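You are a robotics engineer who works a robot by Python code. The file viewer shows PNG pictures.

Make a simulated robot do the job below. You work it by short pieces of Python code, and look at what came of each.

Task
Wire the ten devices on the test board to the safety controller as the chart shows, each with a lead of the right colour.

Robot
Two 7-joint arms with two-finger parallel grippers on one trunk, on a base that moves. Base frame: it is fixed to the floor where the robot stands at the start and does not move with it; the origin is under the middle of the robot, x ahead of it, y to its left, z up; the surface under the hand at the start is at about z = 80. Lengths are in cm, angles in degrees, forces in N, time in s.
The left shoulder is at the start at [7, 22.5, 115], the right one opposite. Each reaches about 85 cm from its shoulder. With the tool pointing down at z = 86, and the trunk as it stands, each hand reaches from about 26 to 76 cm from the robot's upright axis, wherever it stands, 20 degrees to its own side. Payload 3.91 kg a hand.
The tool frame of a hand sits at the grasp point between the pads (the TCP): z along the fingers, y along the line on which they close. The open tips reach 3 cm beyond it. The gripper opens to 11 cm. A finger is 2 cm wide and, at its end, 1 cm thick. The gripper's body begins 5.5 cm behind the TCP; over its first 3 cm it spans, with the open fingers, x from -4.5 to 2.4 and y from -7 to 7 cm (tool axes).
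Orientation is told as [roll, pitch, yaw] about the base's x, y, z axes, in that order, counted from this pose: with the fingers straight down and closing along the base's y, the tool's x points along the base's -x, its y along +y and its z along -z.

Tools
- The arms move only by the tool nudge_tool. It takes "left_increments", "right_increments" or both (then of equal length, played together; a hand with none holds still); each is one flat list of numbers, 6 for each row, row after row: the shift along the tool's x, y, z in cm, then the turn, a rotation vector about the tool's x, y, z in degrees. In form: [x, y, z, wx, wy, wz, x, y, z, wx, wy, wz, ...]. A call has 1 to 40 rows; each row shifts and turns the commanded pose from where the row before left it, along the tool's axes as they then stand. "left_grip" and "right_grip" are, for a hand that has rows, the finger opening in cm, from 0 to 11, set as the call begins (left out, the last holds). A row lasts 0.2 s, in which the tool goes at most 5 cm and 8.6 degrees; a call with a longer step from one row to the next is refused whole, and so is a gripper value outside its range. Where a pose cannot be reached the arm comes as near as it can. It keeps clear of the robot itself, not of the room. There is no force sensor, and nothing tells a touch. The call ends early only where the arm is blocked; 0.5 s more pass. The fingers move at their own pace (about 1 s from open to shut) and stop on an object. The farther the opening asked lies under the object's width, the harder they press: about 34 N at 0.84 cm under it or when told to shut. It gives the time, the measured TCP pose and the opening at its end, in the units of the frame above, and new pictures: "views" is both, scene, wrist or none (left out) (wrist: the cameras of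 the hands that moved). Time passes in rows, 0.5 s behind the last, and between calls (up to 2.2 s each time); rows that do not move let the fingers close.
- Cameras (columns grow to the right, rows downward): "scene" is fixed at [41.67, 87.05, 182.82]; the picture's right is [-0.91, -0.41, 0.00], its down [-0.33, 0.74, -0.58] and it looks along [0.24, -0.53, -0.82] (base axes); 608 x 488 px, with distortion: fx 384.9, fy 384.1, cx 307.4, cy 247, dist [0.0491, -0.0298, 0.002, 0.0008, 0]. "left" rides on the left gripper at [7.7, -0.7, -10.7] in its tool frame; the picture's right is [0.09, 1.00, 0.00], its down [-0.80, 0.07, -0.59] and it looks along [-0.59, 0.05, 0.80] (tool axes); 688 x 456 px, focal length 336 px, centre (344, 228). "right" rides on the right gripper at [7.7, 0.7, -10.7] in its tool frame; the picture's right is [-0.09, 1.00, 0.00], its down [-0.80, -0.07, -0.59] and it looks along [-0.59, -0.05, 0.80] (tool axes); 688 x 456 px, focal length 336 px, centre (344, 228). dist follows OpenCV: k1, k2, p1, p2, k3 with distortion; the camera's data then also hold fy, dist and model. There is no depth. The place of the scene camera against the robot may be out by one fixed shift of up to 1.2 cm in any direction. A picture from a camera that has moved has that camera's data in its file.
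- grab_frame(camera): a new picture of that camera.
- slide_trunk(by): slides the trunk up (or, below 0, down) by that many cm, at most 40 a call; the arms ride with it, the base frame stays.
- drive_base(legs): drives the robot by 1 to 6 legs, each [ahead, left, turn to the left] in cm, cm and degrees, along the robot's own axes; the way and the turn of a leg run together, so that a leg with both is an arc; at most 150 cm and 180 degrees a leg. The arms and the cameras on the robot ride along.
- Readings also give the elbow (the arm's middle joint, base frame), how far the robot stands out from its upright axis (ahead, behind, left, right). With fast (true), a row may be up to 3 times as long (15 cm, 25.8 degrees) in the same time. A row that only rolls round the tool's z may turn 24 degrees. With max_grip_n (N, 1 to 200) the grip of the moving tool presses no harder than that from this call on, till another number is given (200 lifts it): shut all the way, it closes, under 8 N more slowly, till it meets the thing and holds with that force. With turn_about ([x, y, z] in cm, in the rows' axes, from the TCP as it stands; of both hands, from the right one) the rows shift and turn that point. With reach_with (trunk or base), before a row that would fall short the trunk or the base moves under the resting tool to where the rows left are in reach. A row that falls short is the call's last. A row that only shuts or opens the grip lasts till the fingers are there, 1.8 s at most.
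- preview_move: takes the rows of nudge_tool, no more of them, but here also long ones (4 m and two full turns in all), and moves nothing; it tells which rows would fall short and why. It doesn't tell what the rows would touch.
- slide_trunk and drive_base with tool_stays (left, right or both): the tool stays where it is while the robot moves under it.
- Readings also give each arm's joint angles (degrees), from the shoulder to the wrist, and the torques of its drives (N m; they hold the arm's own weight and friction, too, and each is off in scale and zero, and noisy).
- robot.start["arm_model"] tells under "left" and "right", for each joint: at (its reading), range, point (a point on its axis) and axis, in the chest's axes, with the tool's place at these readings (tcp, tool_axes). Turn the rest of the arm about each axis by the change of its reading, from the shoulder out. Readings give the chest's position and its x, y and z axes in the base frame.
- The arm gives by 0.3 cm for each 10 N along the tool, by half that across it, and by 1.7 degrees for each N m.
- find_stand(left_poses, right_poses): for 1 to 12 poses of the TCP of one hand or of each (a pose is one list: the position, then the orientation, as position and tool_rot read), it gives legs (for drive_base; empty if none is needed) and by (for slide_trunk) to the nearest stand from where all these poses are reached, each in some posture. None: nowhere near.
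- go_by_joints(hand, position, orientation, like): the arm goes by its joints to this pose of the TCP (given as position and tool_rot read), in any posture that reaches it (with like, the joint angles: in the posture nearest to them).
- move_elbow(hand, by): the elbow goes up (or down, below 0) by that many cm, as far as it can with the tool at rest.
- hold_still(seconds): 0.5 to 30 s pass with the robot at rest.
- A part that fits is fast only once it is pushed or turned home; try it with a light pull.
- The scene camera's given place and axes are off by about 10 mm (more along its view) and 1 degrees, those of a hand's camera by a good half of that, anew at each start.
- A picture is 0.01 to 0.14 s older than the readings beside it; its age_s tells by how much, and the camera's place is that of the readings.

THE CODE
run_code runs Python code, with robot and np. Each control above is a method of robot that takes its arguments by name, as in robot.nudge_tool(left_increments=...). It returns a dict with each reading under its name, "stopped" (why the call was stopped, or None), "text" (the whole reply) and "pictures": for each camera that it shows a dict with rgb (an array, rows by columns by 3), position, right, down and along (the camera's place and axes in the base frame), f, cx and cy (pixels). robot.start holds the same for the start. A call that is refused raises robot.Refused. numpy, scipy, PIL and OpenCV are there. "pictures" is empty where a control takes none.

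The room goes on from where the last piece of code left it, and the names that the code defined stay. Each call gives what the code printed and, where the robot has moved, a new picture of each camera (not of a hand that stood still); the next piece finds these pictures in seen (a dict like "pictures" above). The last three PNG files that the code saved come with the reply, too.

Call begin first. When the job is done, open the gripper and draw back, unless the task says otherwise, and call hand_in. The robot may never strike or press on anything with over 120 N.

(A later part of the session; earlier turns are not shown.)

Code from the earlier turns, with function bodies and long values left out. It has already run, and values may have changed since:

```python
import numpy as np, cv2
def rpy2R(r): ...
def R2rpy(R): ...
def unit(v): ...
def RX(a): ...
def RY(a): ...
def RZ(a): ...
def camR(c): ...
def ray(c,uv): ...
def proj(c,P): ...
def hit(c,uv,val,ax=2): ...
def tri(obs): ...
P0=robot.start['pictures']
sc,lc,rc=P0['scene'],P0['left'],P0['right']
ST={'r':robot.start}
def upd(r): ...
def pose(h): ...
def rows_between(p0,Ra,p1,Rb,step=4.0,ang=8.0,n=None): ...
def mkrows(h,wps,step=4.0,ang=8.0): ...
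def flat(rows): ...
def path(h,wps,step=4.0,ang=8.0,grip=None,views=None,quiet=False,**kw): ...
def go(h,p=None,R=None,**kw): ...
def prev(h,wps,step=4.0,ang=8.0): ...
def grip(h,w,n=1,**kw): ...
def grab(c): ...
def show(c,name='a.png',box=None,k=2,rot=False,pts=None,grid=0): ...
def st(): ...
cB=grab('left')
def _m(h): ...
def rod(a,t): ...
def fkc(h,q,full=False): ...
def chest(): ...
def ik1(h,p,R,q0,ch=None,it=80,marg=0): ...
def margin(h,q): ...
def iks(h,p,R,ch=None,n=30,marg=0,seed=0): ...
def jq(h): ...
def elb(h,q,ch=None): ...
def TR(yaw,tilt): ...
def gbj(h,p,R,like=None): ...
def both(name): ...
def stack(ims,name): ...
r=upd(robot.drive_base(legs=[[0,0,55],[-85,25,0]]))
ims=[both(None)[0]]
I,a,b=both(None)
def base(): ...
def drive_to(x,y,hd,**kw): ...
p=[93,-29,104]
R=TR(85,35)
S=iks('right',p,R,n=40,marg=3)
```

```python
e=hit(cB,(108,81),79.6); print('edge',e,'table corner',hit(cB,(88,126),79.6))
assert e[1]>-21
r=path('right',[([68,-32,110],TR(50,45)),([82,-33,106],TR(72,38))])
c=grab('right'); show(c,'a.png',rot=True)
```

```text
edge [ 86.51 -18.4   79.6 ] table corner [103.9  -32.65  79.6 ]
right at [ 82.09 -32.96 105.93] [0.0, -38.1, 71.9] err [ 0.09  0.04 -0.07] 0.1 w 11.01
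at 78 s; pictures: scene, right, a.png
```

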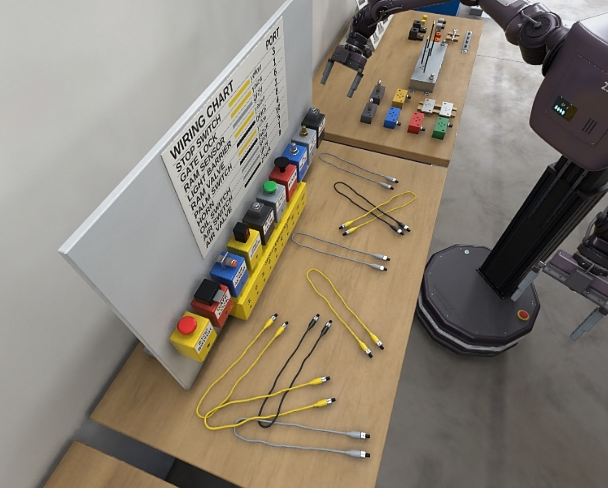

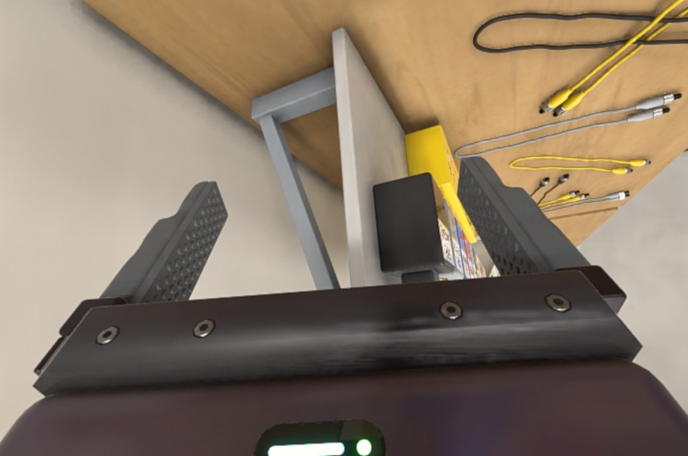

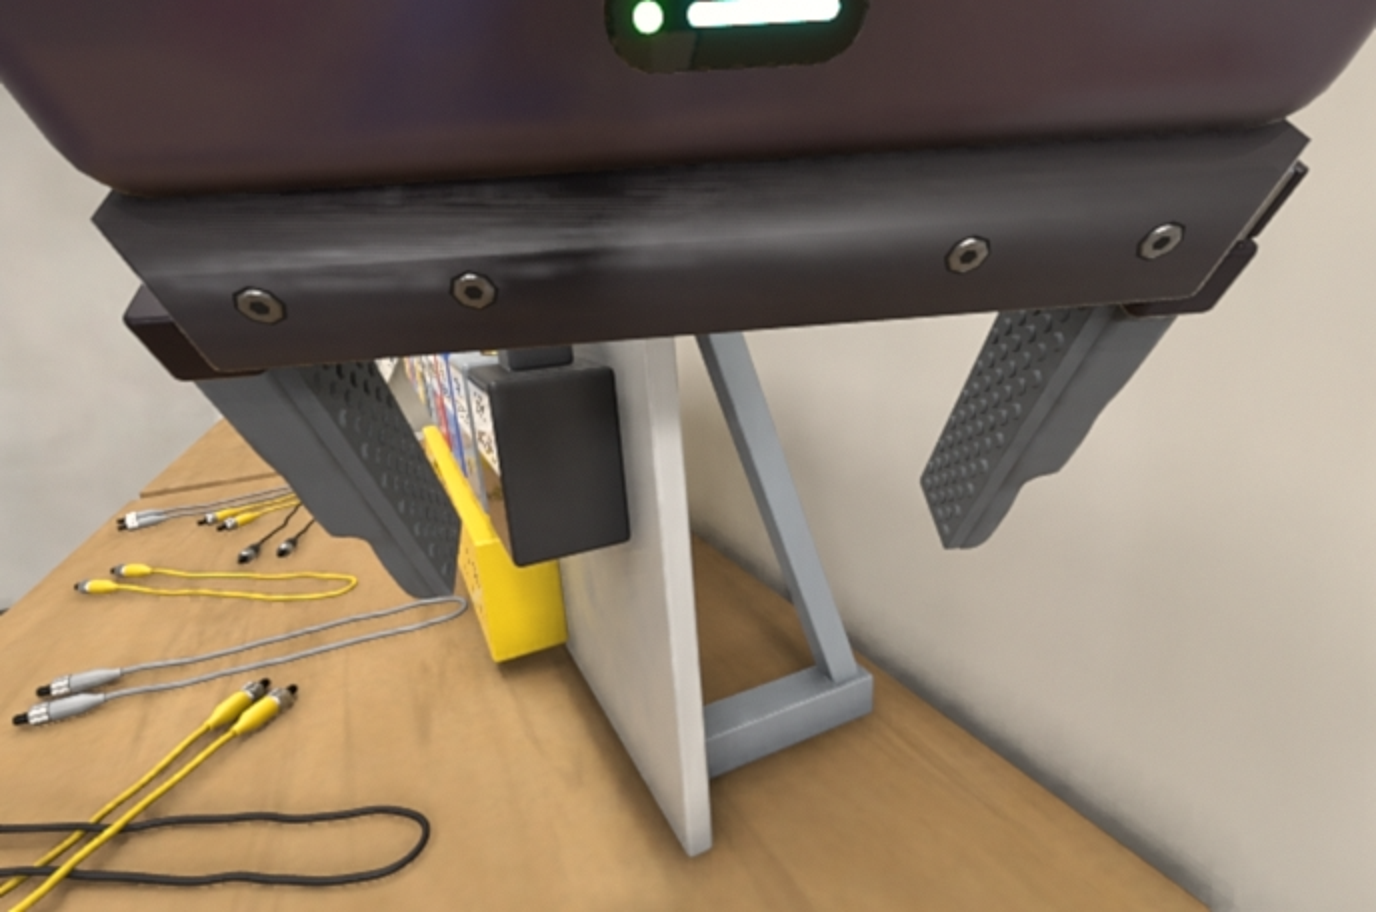

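```python
print(prev('right',[([91,-30,106],TR(93,35))]))
r=path('right',[([91,-30,106],TR(93,35))])
c=grab('right'); show(c,'a.png',rot=True)
```

```text
every row is in reach
right at [ 91.18 -30.04 105.99] [0.2, -35.0, 92.9] err [ 0.18 -0.04 -0.01] 0.2 w 11.01
at 80 s; pictures: scene, right, a.png
```

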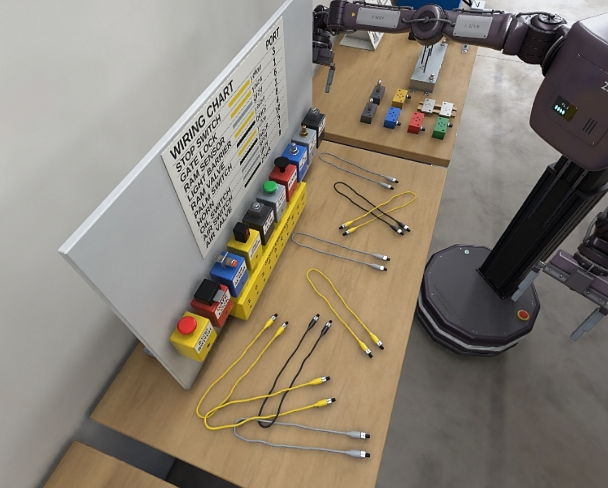

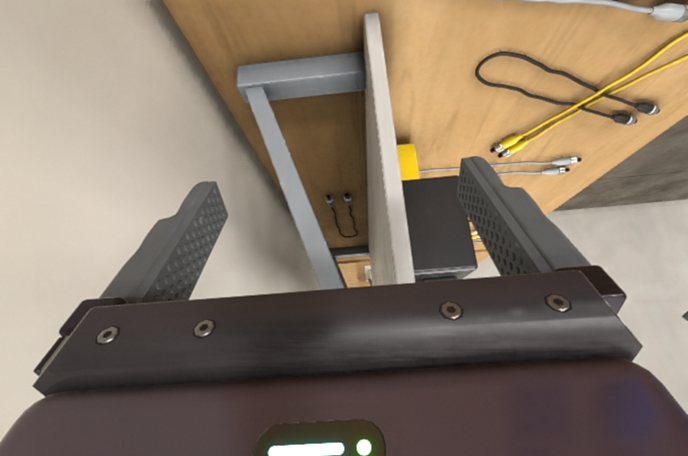

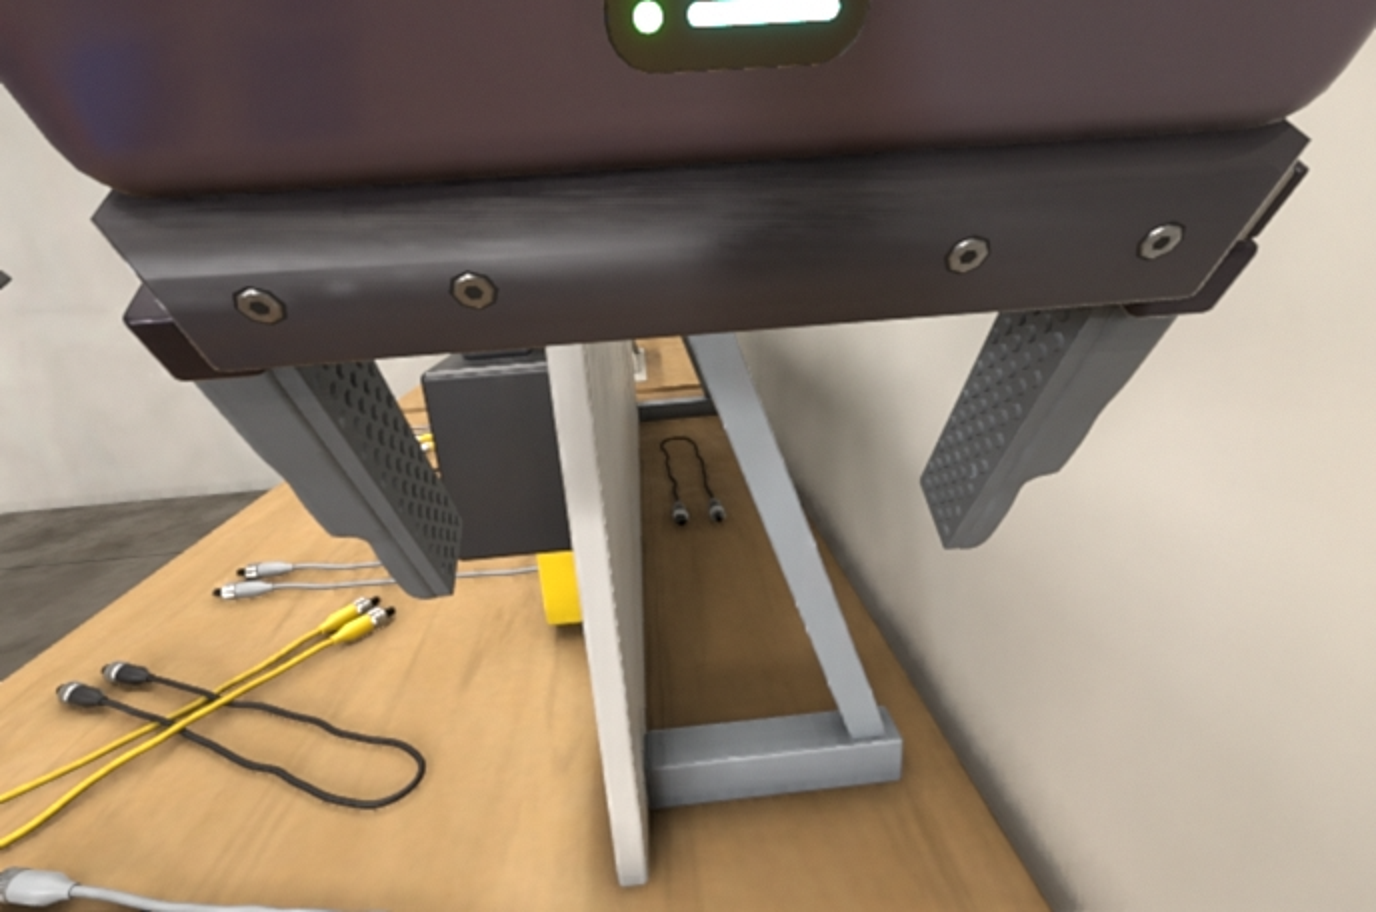

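```python
cE=c
for n,uv in dict(p1=(330,200),p2=(347,198),loop=(348,236),farfoot=(350,247),footbase=(238,66),footb2=(362,52),bcorner=(378,13),bcorner2=(365,14),tbl=(163,0),tbl2=(290,215)).items(): print(n,hit(cE,uv,79.8))
show(cE,'a.png',box=(290,160,400,300),k=8,grid=10)
print(prev('right',[([92,-27,125],TR(93,30))]))
```

```text
p1 [94.13 27.22 79.8 ]
p2 [90.27 26.64 79.8 ]
loop [90.29 55.29 79.8 ]
farfoot [89.71 68.01 79.8 ]
footbase [102.32 -12.33  79.8 ]
footb2 [ 88.15 -13.29  79.8 ]
bcorner [ 86.71 -17.9   79.8 ]
bcorner2 [ 87.99 -17.87  79.8 ]
tbl [106.62 -20.41  79.8 ]
tbl2 [104.54  35.08  79.8 ]
right hand would fall short: row 2, 3, 4, 5 (row 2: joint 3, 4 at its end (1 is at the shoulder); short by 2.6 cm and 1.0 degrees; the last pose is in reach with the trunk moved by 5.0 cm; with reach_with the robot looks for a place from which the rows are in reach)
at 80 s; pictures: scene, a.png
```

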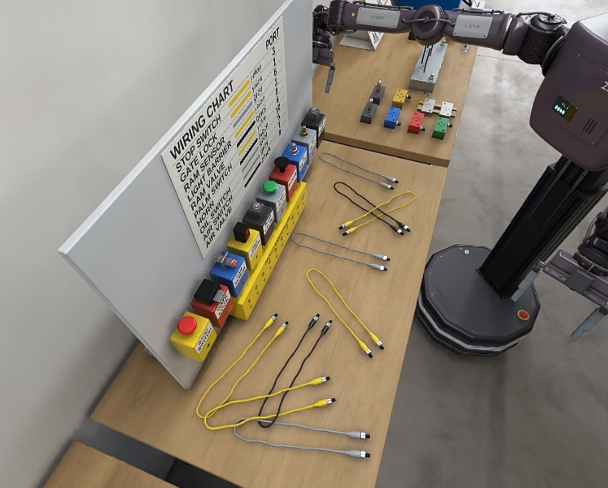

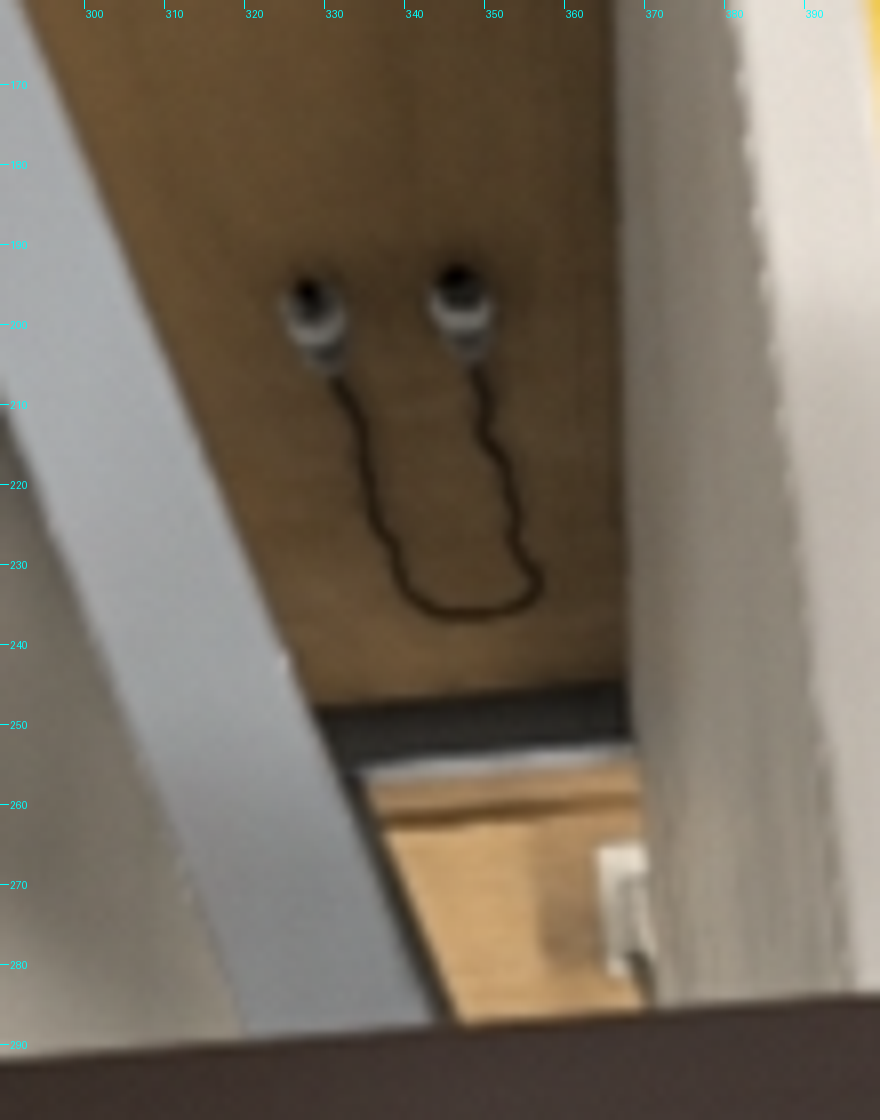

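```python
upd(robot.slide_trunk(by=12)); cF=grab('right'); show(cF,'a.png',rot=True)
print(prev('right',[([88,-27,122],TR(80,60))]))
r=path('right',[([88,-27,122],TR(80,60))])
cG=grab('right'); show(cG,'b.png',rot=True)
```

```text
every row is in reach
right at [ 87.67 -27.06 122.33] [-0.7, -60.0, 80.5] err [-0.33 -0.06  0.33] 0.4 w 11.01
at 84 s; pictures: scene, right, left, a.png, b.png
```

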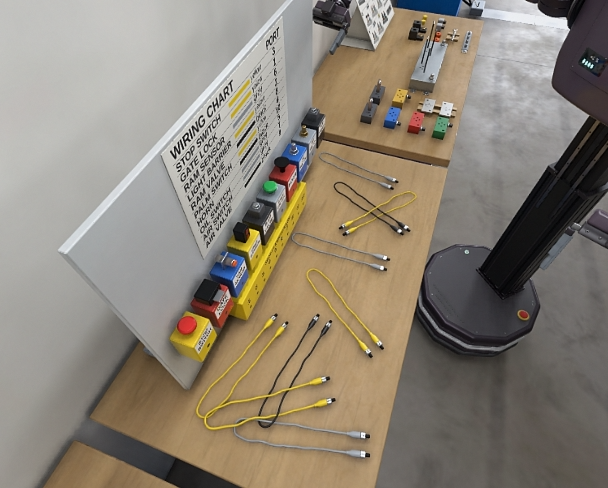

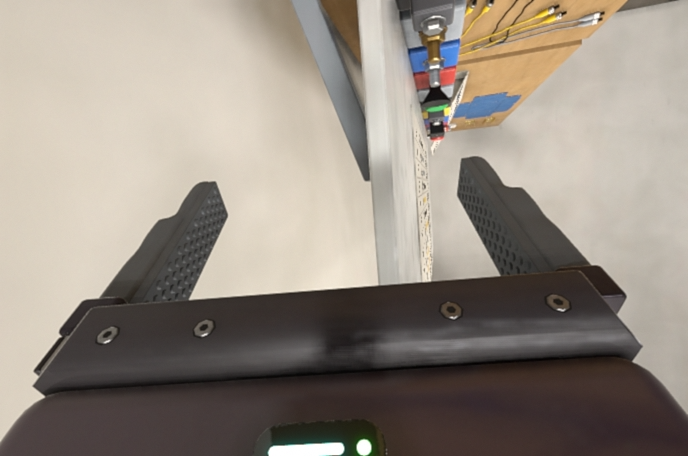

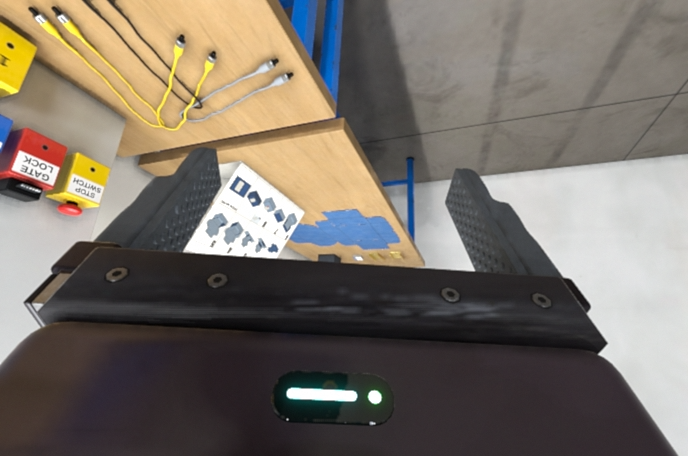

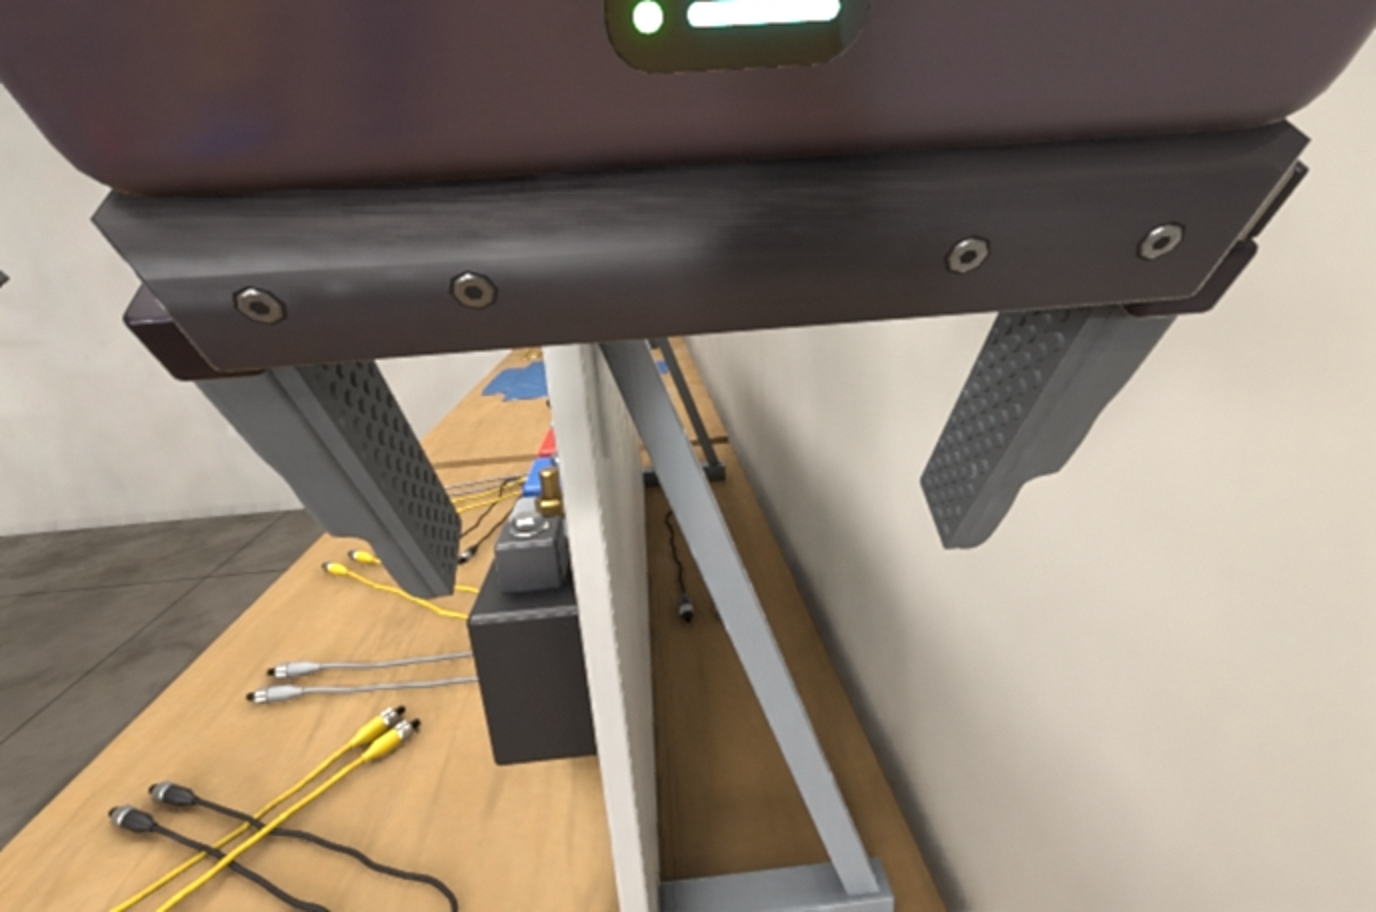

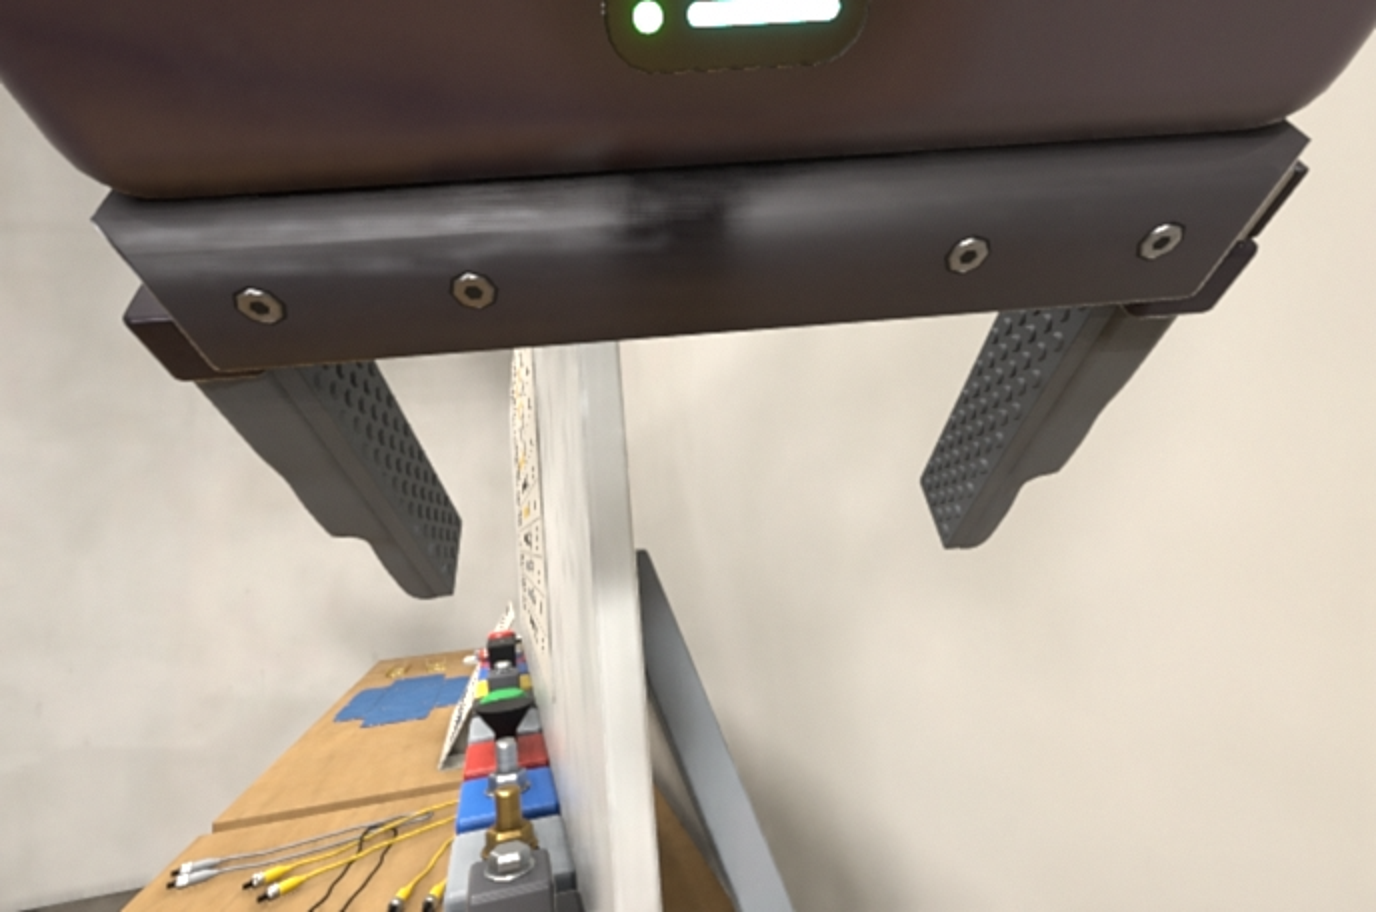

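```python
print('brace top',hit(cG,(366,181),-12,1))
r=path('right',[([80,-33,120],TR(68,50)),([60,-32,116],TR(30,45))])
drive_to(-5,-25,0)
st()
print(hit(P0['left'],(580,261),100),hit(P0['left'],(635,48),80),hit(P0['left'],(610,48),80))
```

```text
brace top [ 88.97 -12.   120.  ]
right at [ 59.79 -31.94 115.73] [0.1, -44.8, 29.9] err [-0.21  0.06 -0.27] 0.2 w 11.01
base [ -4.65 -24.83  -0.2 ]
stopped None
time_s 90.1
left_position [45.06, 10.0, 124.08]
left_tool_rot [0.1, -35.0, 20.0]
left_width 11.0
left_joint angles [-22.3, 127.2, 15.6, 124.2, -50.6, -12.0, 163.3]
left_joint torques [10.37, 7.25, 7.47, -3.43, 0.29, -0.61, -0.09]
left_elbow [11.11, 20.76, 158.59]
right_position [26.14, -70.55, 115.73]
right_tool_rot [0.1, -44.8, -19.2]
right_width 11.01
right_joint angles [79.6, 137.2, -109.4, 143.0, -20.1, -25.4, 93.0]
right_joint torques [-1.2, 3.01, 7.66, 2.47, 1.48, -0.12, -0.02]
right_elbow [-18.53, -69.29, 145.39]
trunk travel left (down, up) [-91.7, 2.3]
robot x, y, heading [-4.65, -24.83, -0.2]
stands out [54.6, 26.5, 54.2, 52.6]
chest position [-4.62, -24.99, 142.29]
[ 46.97  76.81 100.  ] [29.49 86.37 80.  ] [29.76 83.35 80.  ]
at 90 s; pictures: scene, right, left
```

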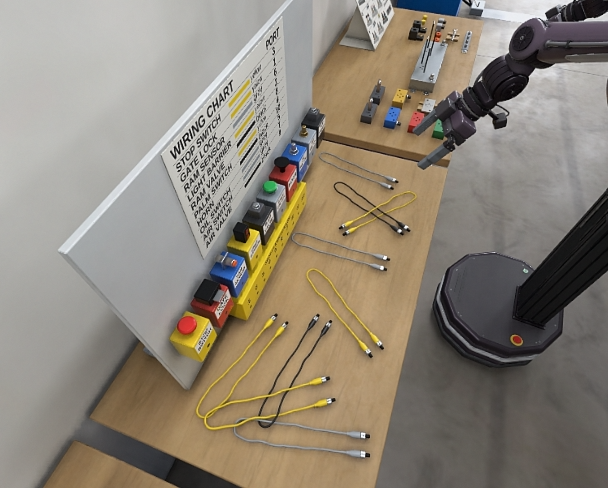

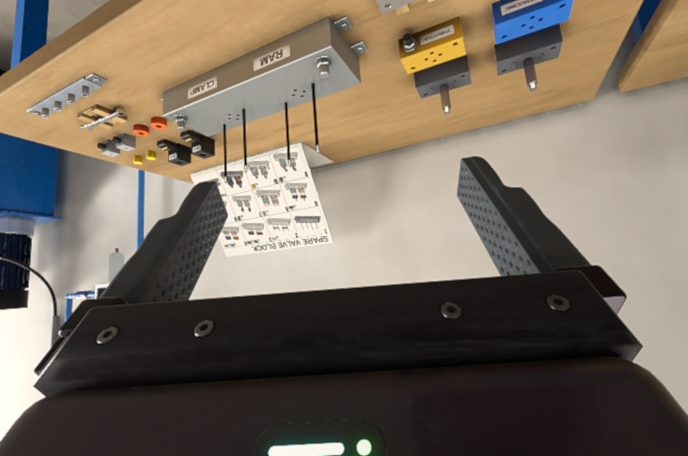

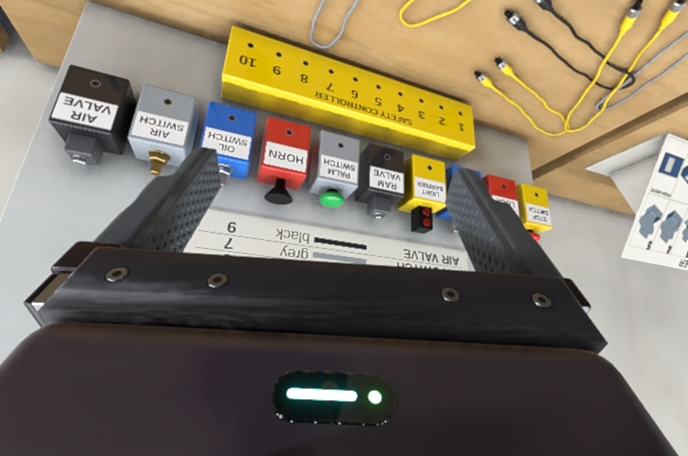

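```python
drive_to(-8,75,0)
I,cH,cI=both('a.png'); st()
```

```text
base [-8.93 75.17  0.3 ]
stopped None
time_s 95.6
left_position [40.86, 110.44, 123.96]
left_tool_rot [-0.1, -35.0, 20.3]
left_width 11.0
left_joint angles [-22.3, 127.2, 15.6, 124.2, -50.6, -12.0, 163.2]
left_joint torques [9.86, 8.59, 7.76, -3.84, 0.3, -0.48, -0.02]
left_elbow [6.81, 121.21, 158.81]
right_position [22.45, 29.95, 115.73]
right_tool_rot [-0.1, -44.8, -19.0]
right_width 11.01
right_joint angles [79.6, 137.1, -109.3, 143.0, -20.2, -25.5, 93.0]
right_joint torques [-1.14, 2.43, 7.88, 2.08, 1.49, -0.05, -0.03]
right_elbow [-22.04, 30.8, 145.66]
trunk travel left (down, up) [-91.7, 2.3]
robot x, y, heading [-8.93, 75.17, 0.3]
stands out [54.6, 26.5, 54.4, 52.4]
chest position [-8.65, 75.31, 142.22]
at 96 s; pictures: scene, right, left, a.png
```

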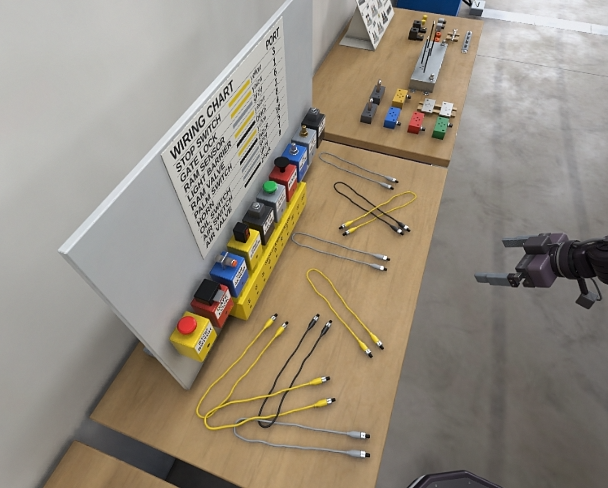

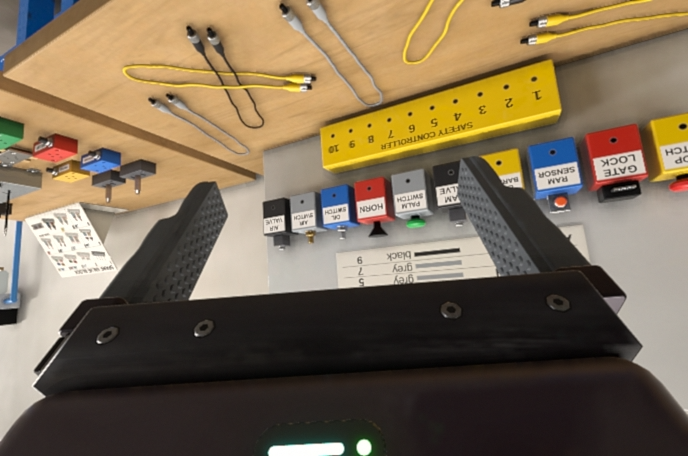

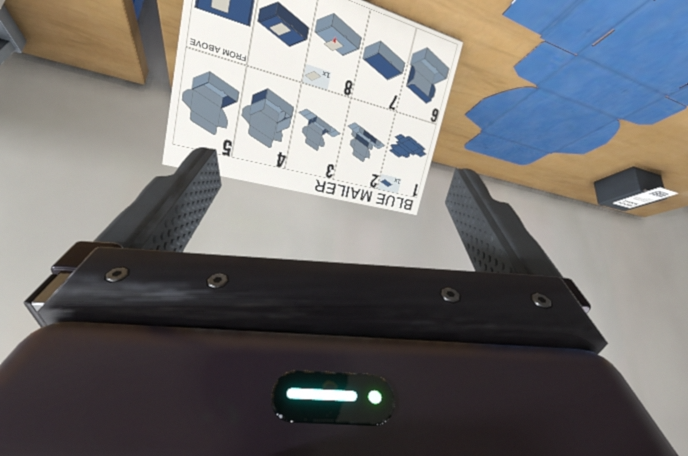

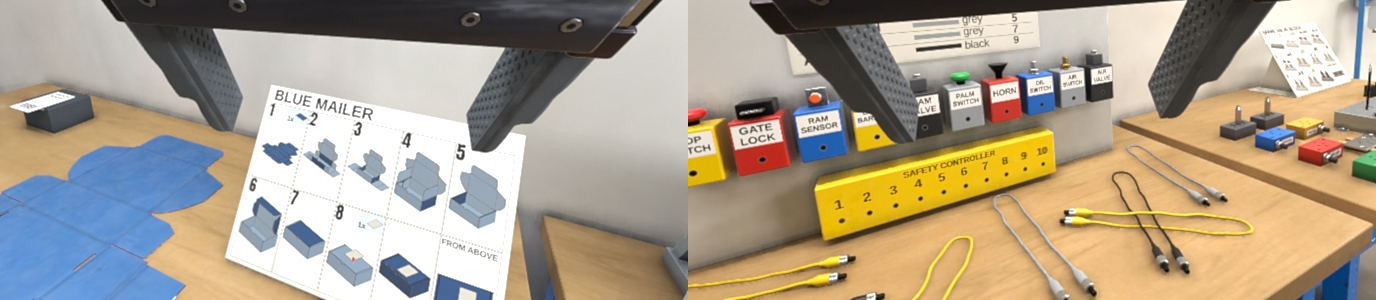

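```python
print(prev('left',[([52,95,122],TR(15,25))]))
r=path('left',[([52,95,122],TR(15,25))]); cJ=grab('left'); show(cJ,'a.png',box=(0,0,688,300),grid=20)
r=path('left',[([50,125,122],TR(-10,25))]); cK=grab('left'); show(cK,'b.png',box=(0,0,688,300),grid=20)
show(cH,'c.png',box=(0,0,688,300),grid=20)
```

```text
every row is in reach
left at [ 52.23  94.81 122.03] [0.2, -24.7, 14.9] err [ 0.23 -0.19  0.03] 0.4 w 11.0
left at [ 49.74 125.1  122.15] [-0.2, -25.2, -10.2] err [-0.26  0.1   0.15] 0.4 w 11.0
at 99 s; pictures: scene, left, a.png, b.png, c.png
```

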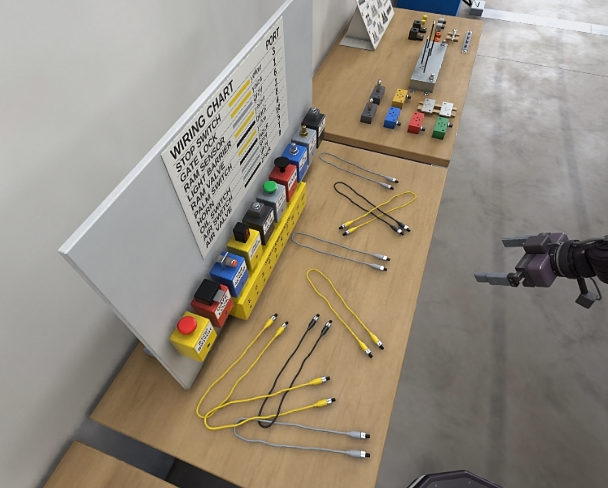

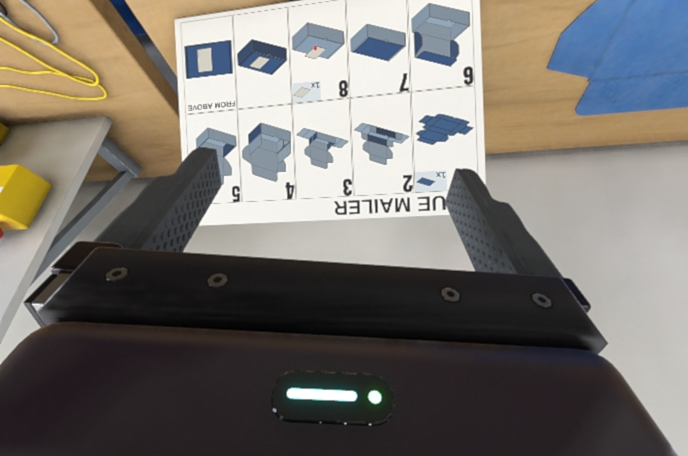

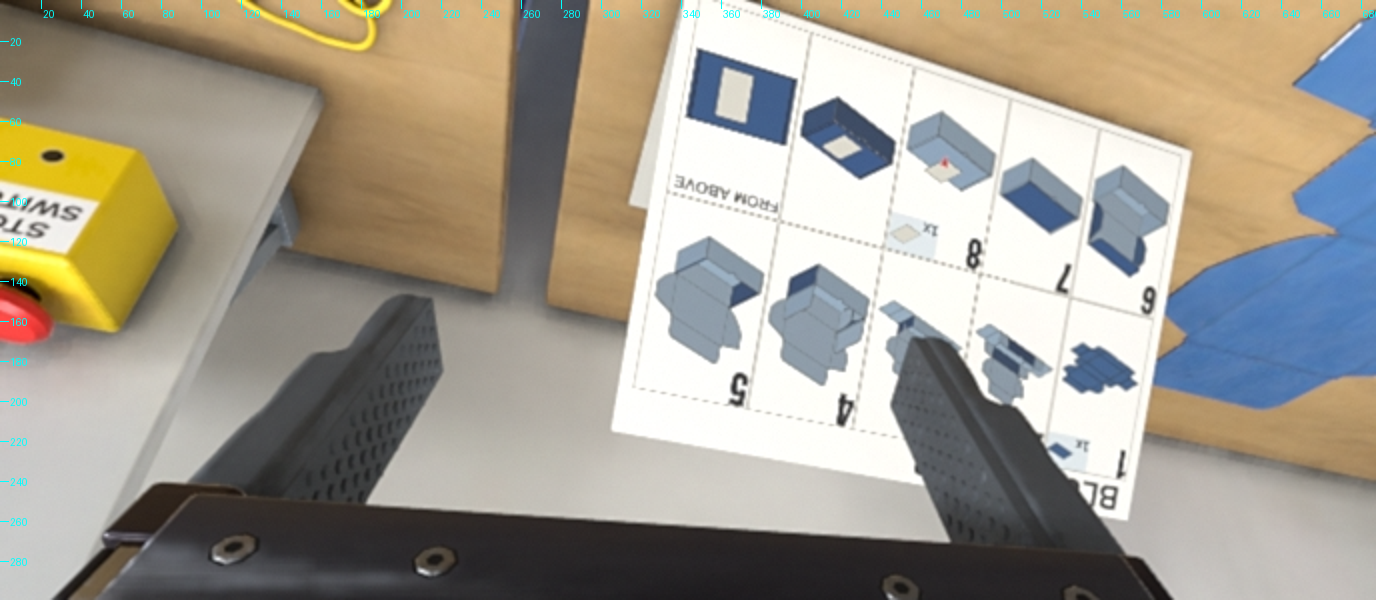

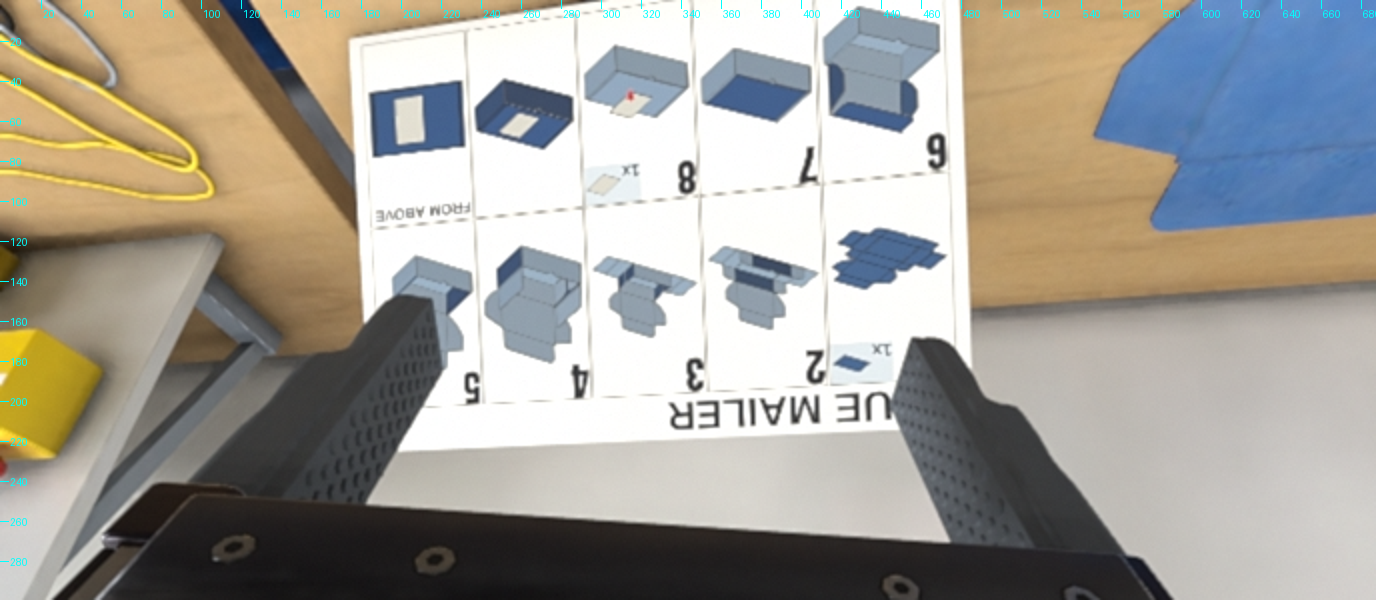

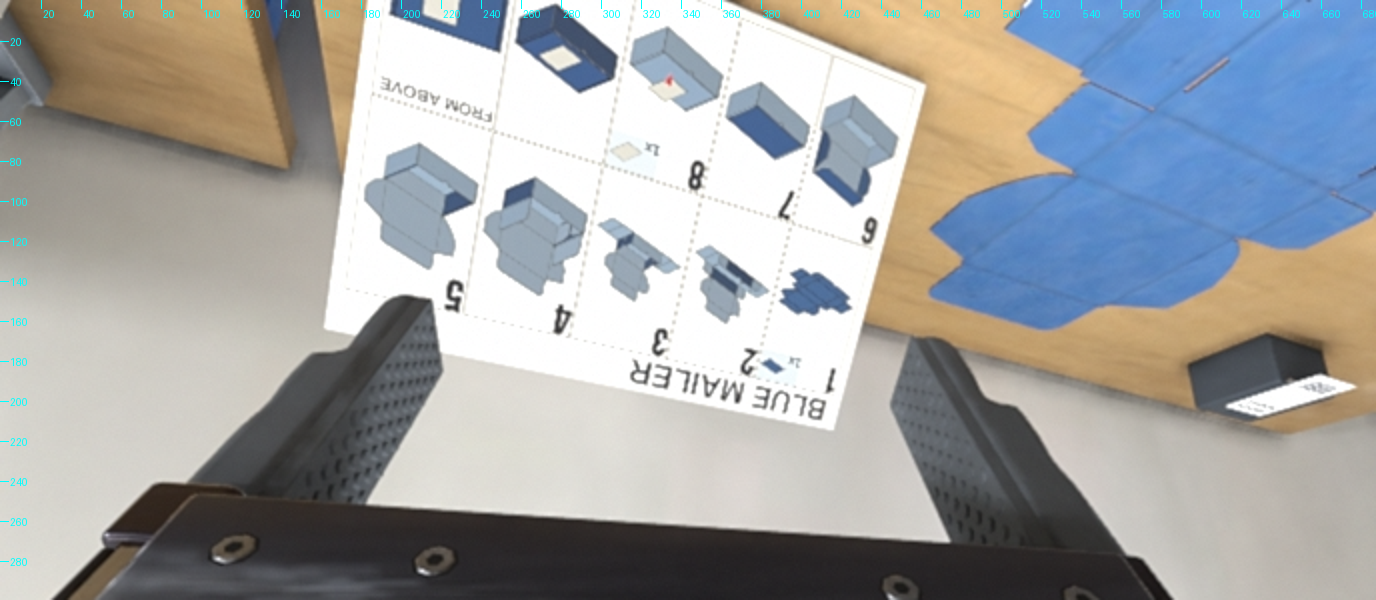

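```python
print('card TR',tri([(cJ,(306,215)),(cH,(162,164))]))
print('card TL',tri([(cJ,(564,259)),(cH,(416,215))]))
print('card BL',tri([(cJ,(595,76)),(cH,(462,42))]))
print('card BR',hit(cK,(175,20),80),'rear',hit(cJ,(315,102),80))
print('table corner',tri([(cJ,(248,146)),(cH,(144,84))]),hit(cJ,(248,146),79.8))
print('ltable corner',hit(cJ,(274,152),80))
print('board corner',tri([(cJ,(157,44)),(cK,(106,117))]),hit(cK,(106,117),79.8),hit(cK,(111,120),79.8))
print('foot end bottom',hit(cK,(141,168),79.8),hit(cJ,(149,114),79.8),hit(cH,(25,40),79.8))
print('foot end top',tri([(cK,(137,176)),(cJ,(146,125)),(cH,(20,53))]))
print('brace',hit(cK,(121,172),69,1),hit(cK,(48,255),69,1),hit(cK,(107,190),69,1))
```

```text
card TR (array([ 78.68,  98.29, 105.82]), [0.008499463865256754, 0.00849946386526403])
card TL (array([ 76.05, 139.5 , 105.85]), [0.12625512860920401, 0.12625512860921492])
card BL (array([ 61.67, 138.98,  79.88]), [0.004457632585039484, 0.004457632585076384])
card BR [64.09 97.58 80.  ] rear [82.7  98.51 80.  ]
table corner (array([100.13,  88.26,  78.9 ]), [0.00937457294139646, 0.00937457294139623]) [99.06 88.31 79.8 ]
ltable corner [98.64 93.74 80.  ]
board corner (array([81.57, 72.75, 79.22]), [0.036512591103807265, 0.036512591103839004]) [81.1  73.36 79.8 ] [81.91 73.81 79.8 ]
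foot end bottom [96.82 70.17 79.8 ] [97.07 69.67 79.8 ] [96.32 69.93 79.8 ]
foot end top (array([97.14, 69.77, 82.2 ]), [0.23048308508899343, 0.2635635920332314, 0.13103135045437822])
brace [93.38 69.   83.62] [ 86.76  69.   106.87] [92.04 69.   89.45]
at 99 s; pictures: none, as the robot has not moved
```

```python
r=path('left',[([45,105,125],TR(0,45))])
drive_to(-12,42,0)
print(pose('left')[0],jq('left'))
p=[58,62,135];R=TR(0,88)
print(prev('left',[(p,R)]))
r=go('left',p,R,grip=3)
s1=grab('scene'); q1=jq('left'); ch1=chest()
def jpts(h,q,ch):
    a,B,P,A=fkc(h,q,True); c,C=ch; return c+P@C.T, A@C.T, c+C@a, C@B
P,A,a,B=jpts('left',q1,ch1); print(q1,P,A)
show(s1,'a.png',box=(250,100,608,488),k=3.5,pts=proj(s1,np.r_[P,[a]]))
```

```text
left at [ 45.02 104.93 124.93] [0.5, -45.1, -0.1] err [ 0.02 -0.07 -0.07] 0.4 w 11.0
base [-12.01  42.2    0.4 ]
[ 42.09  72.39 124.7 ] [-41.3 110.4  39.4 123.  -47.4 -22.7 133.8]
every row is in reach
left at [ 58.16  61.55 135.12] [10.2, -87.7, -10.2] err [ 0.16 -0.45  0.12] 0.5 w 2.98
[-58.2 139.4  39.7 103.3   5.9 -52.2 120.7] [[ -4.96  57.32 142.23]
 [ -5.    64.32 142.25]
 [  0.78  70.19 145.87]
 [ 15.8   82.94 153.44]
 [ 34.29  66.39 139.27]
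 [ 38.78  61.33 136.04]
 [ 44.28  61.33 135.84]] [[ 0.   -1.   -0.  ]
 [ 0.53  0.01 -0.85]
 [-0.64 -0.65 -0.4 ]
 [-0.09  0.59 -0.8 ]
 [-0.8  -0.52 -0.29]
 [-0.03  0.52 -0.85]
 [-1.   -0.    0.03]]
at 106 s; pictures: scene, right, left, a.png
```

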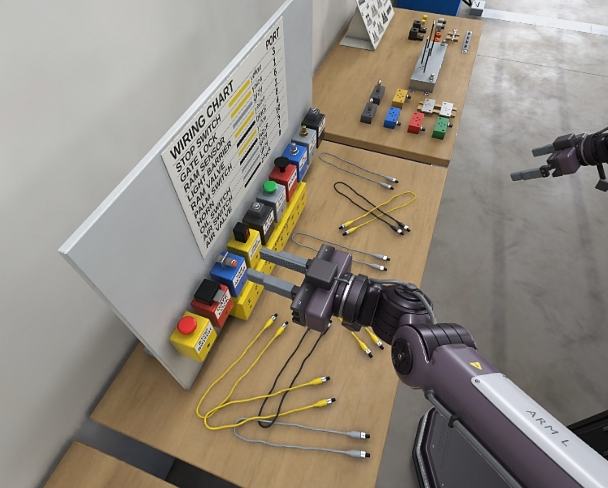

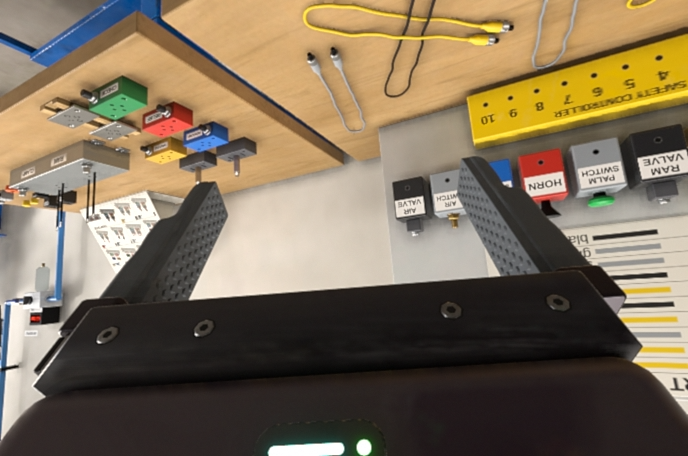

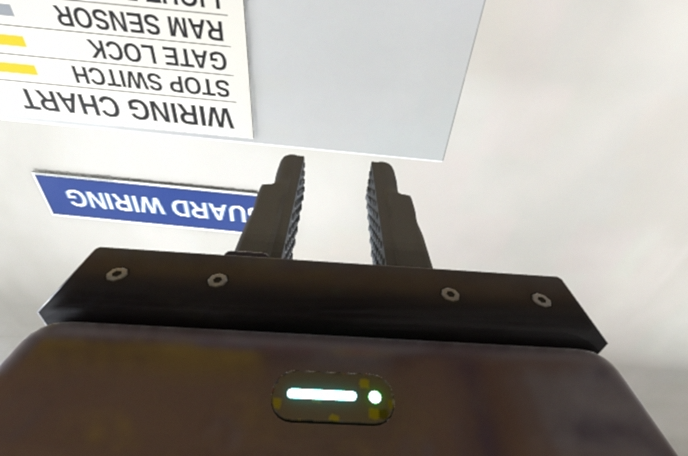

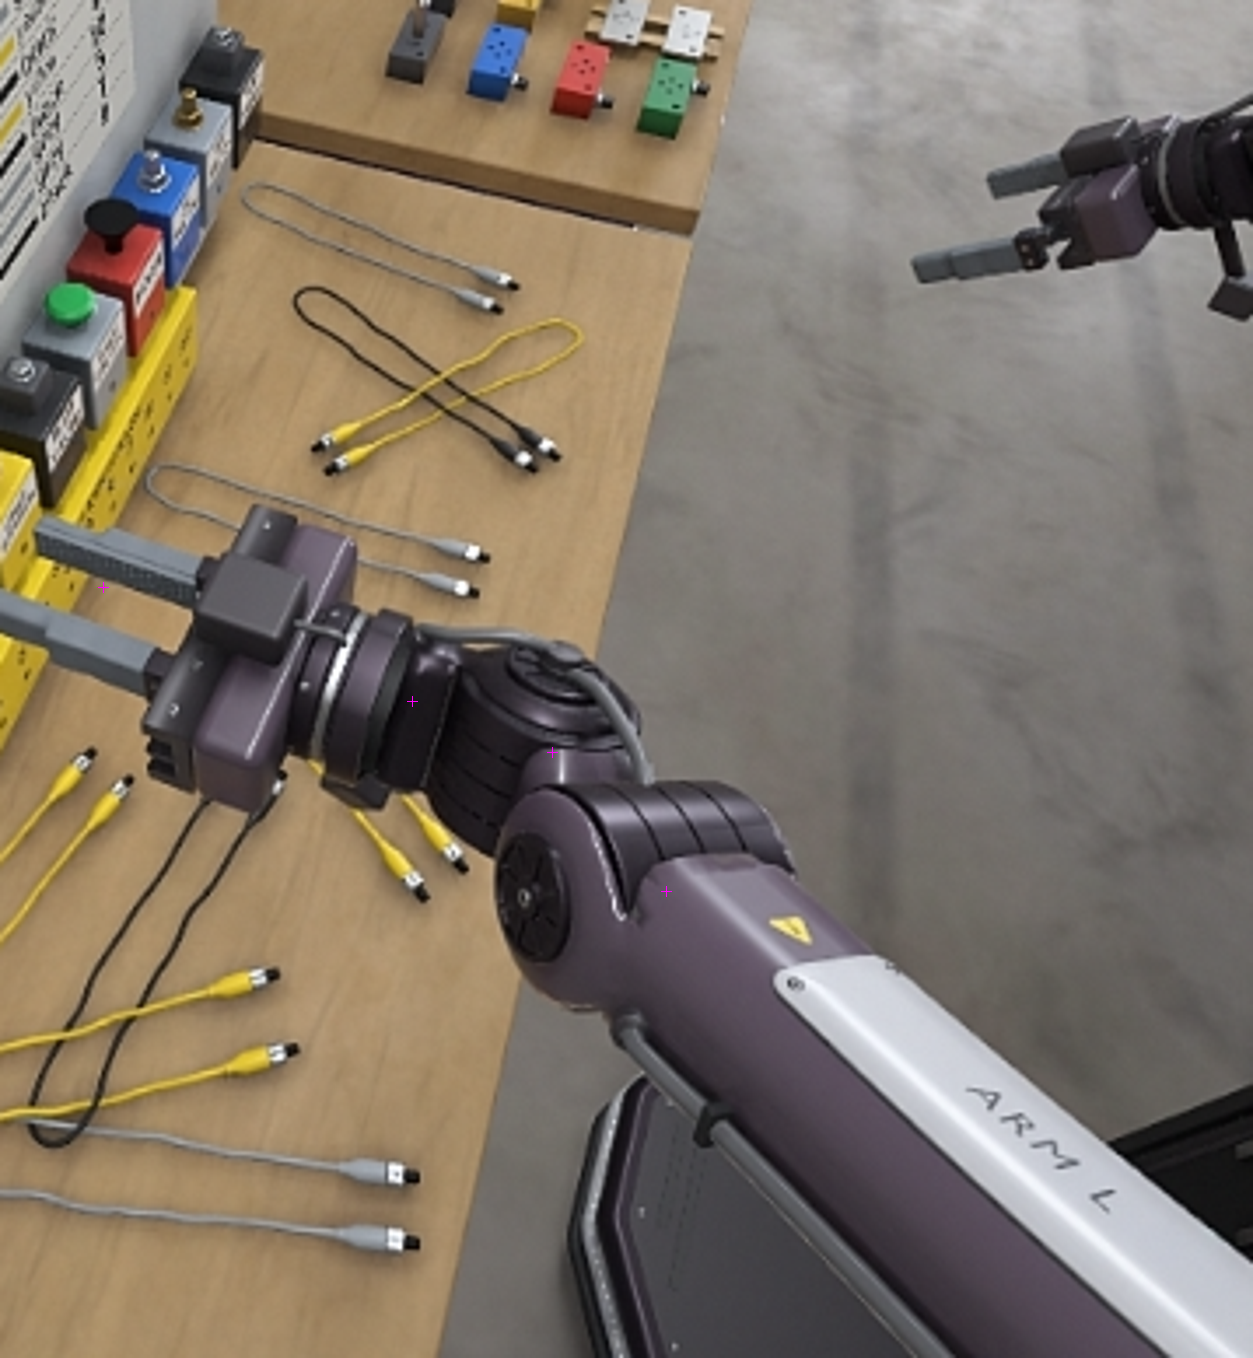

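```python
pts=[]
for z in (15,20,25,30): pts.append([0,0,z])
uv=proj(sc,pts); print(uv)
ring=[[26.5*np.cos(a),26.5*np.sin(a),15] for a in np.linspace(0,6.28,24)]
show(sc,'a.png',box=(400,220,608,430),k=6,pts=np.r_[uv,proj(sc,ring)],grid=10)
```

```text
[[473.6  351.43]
 [477.63 347.29]
 [481.86 342.95]
 [486.31 338.39]]
at 106 s; pictures: a.png
```

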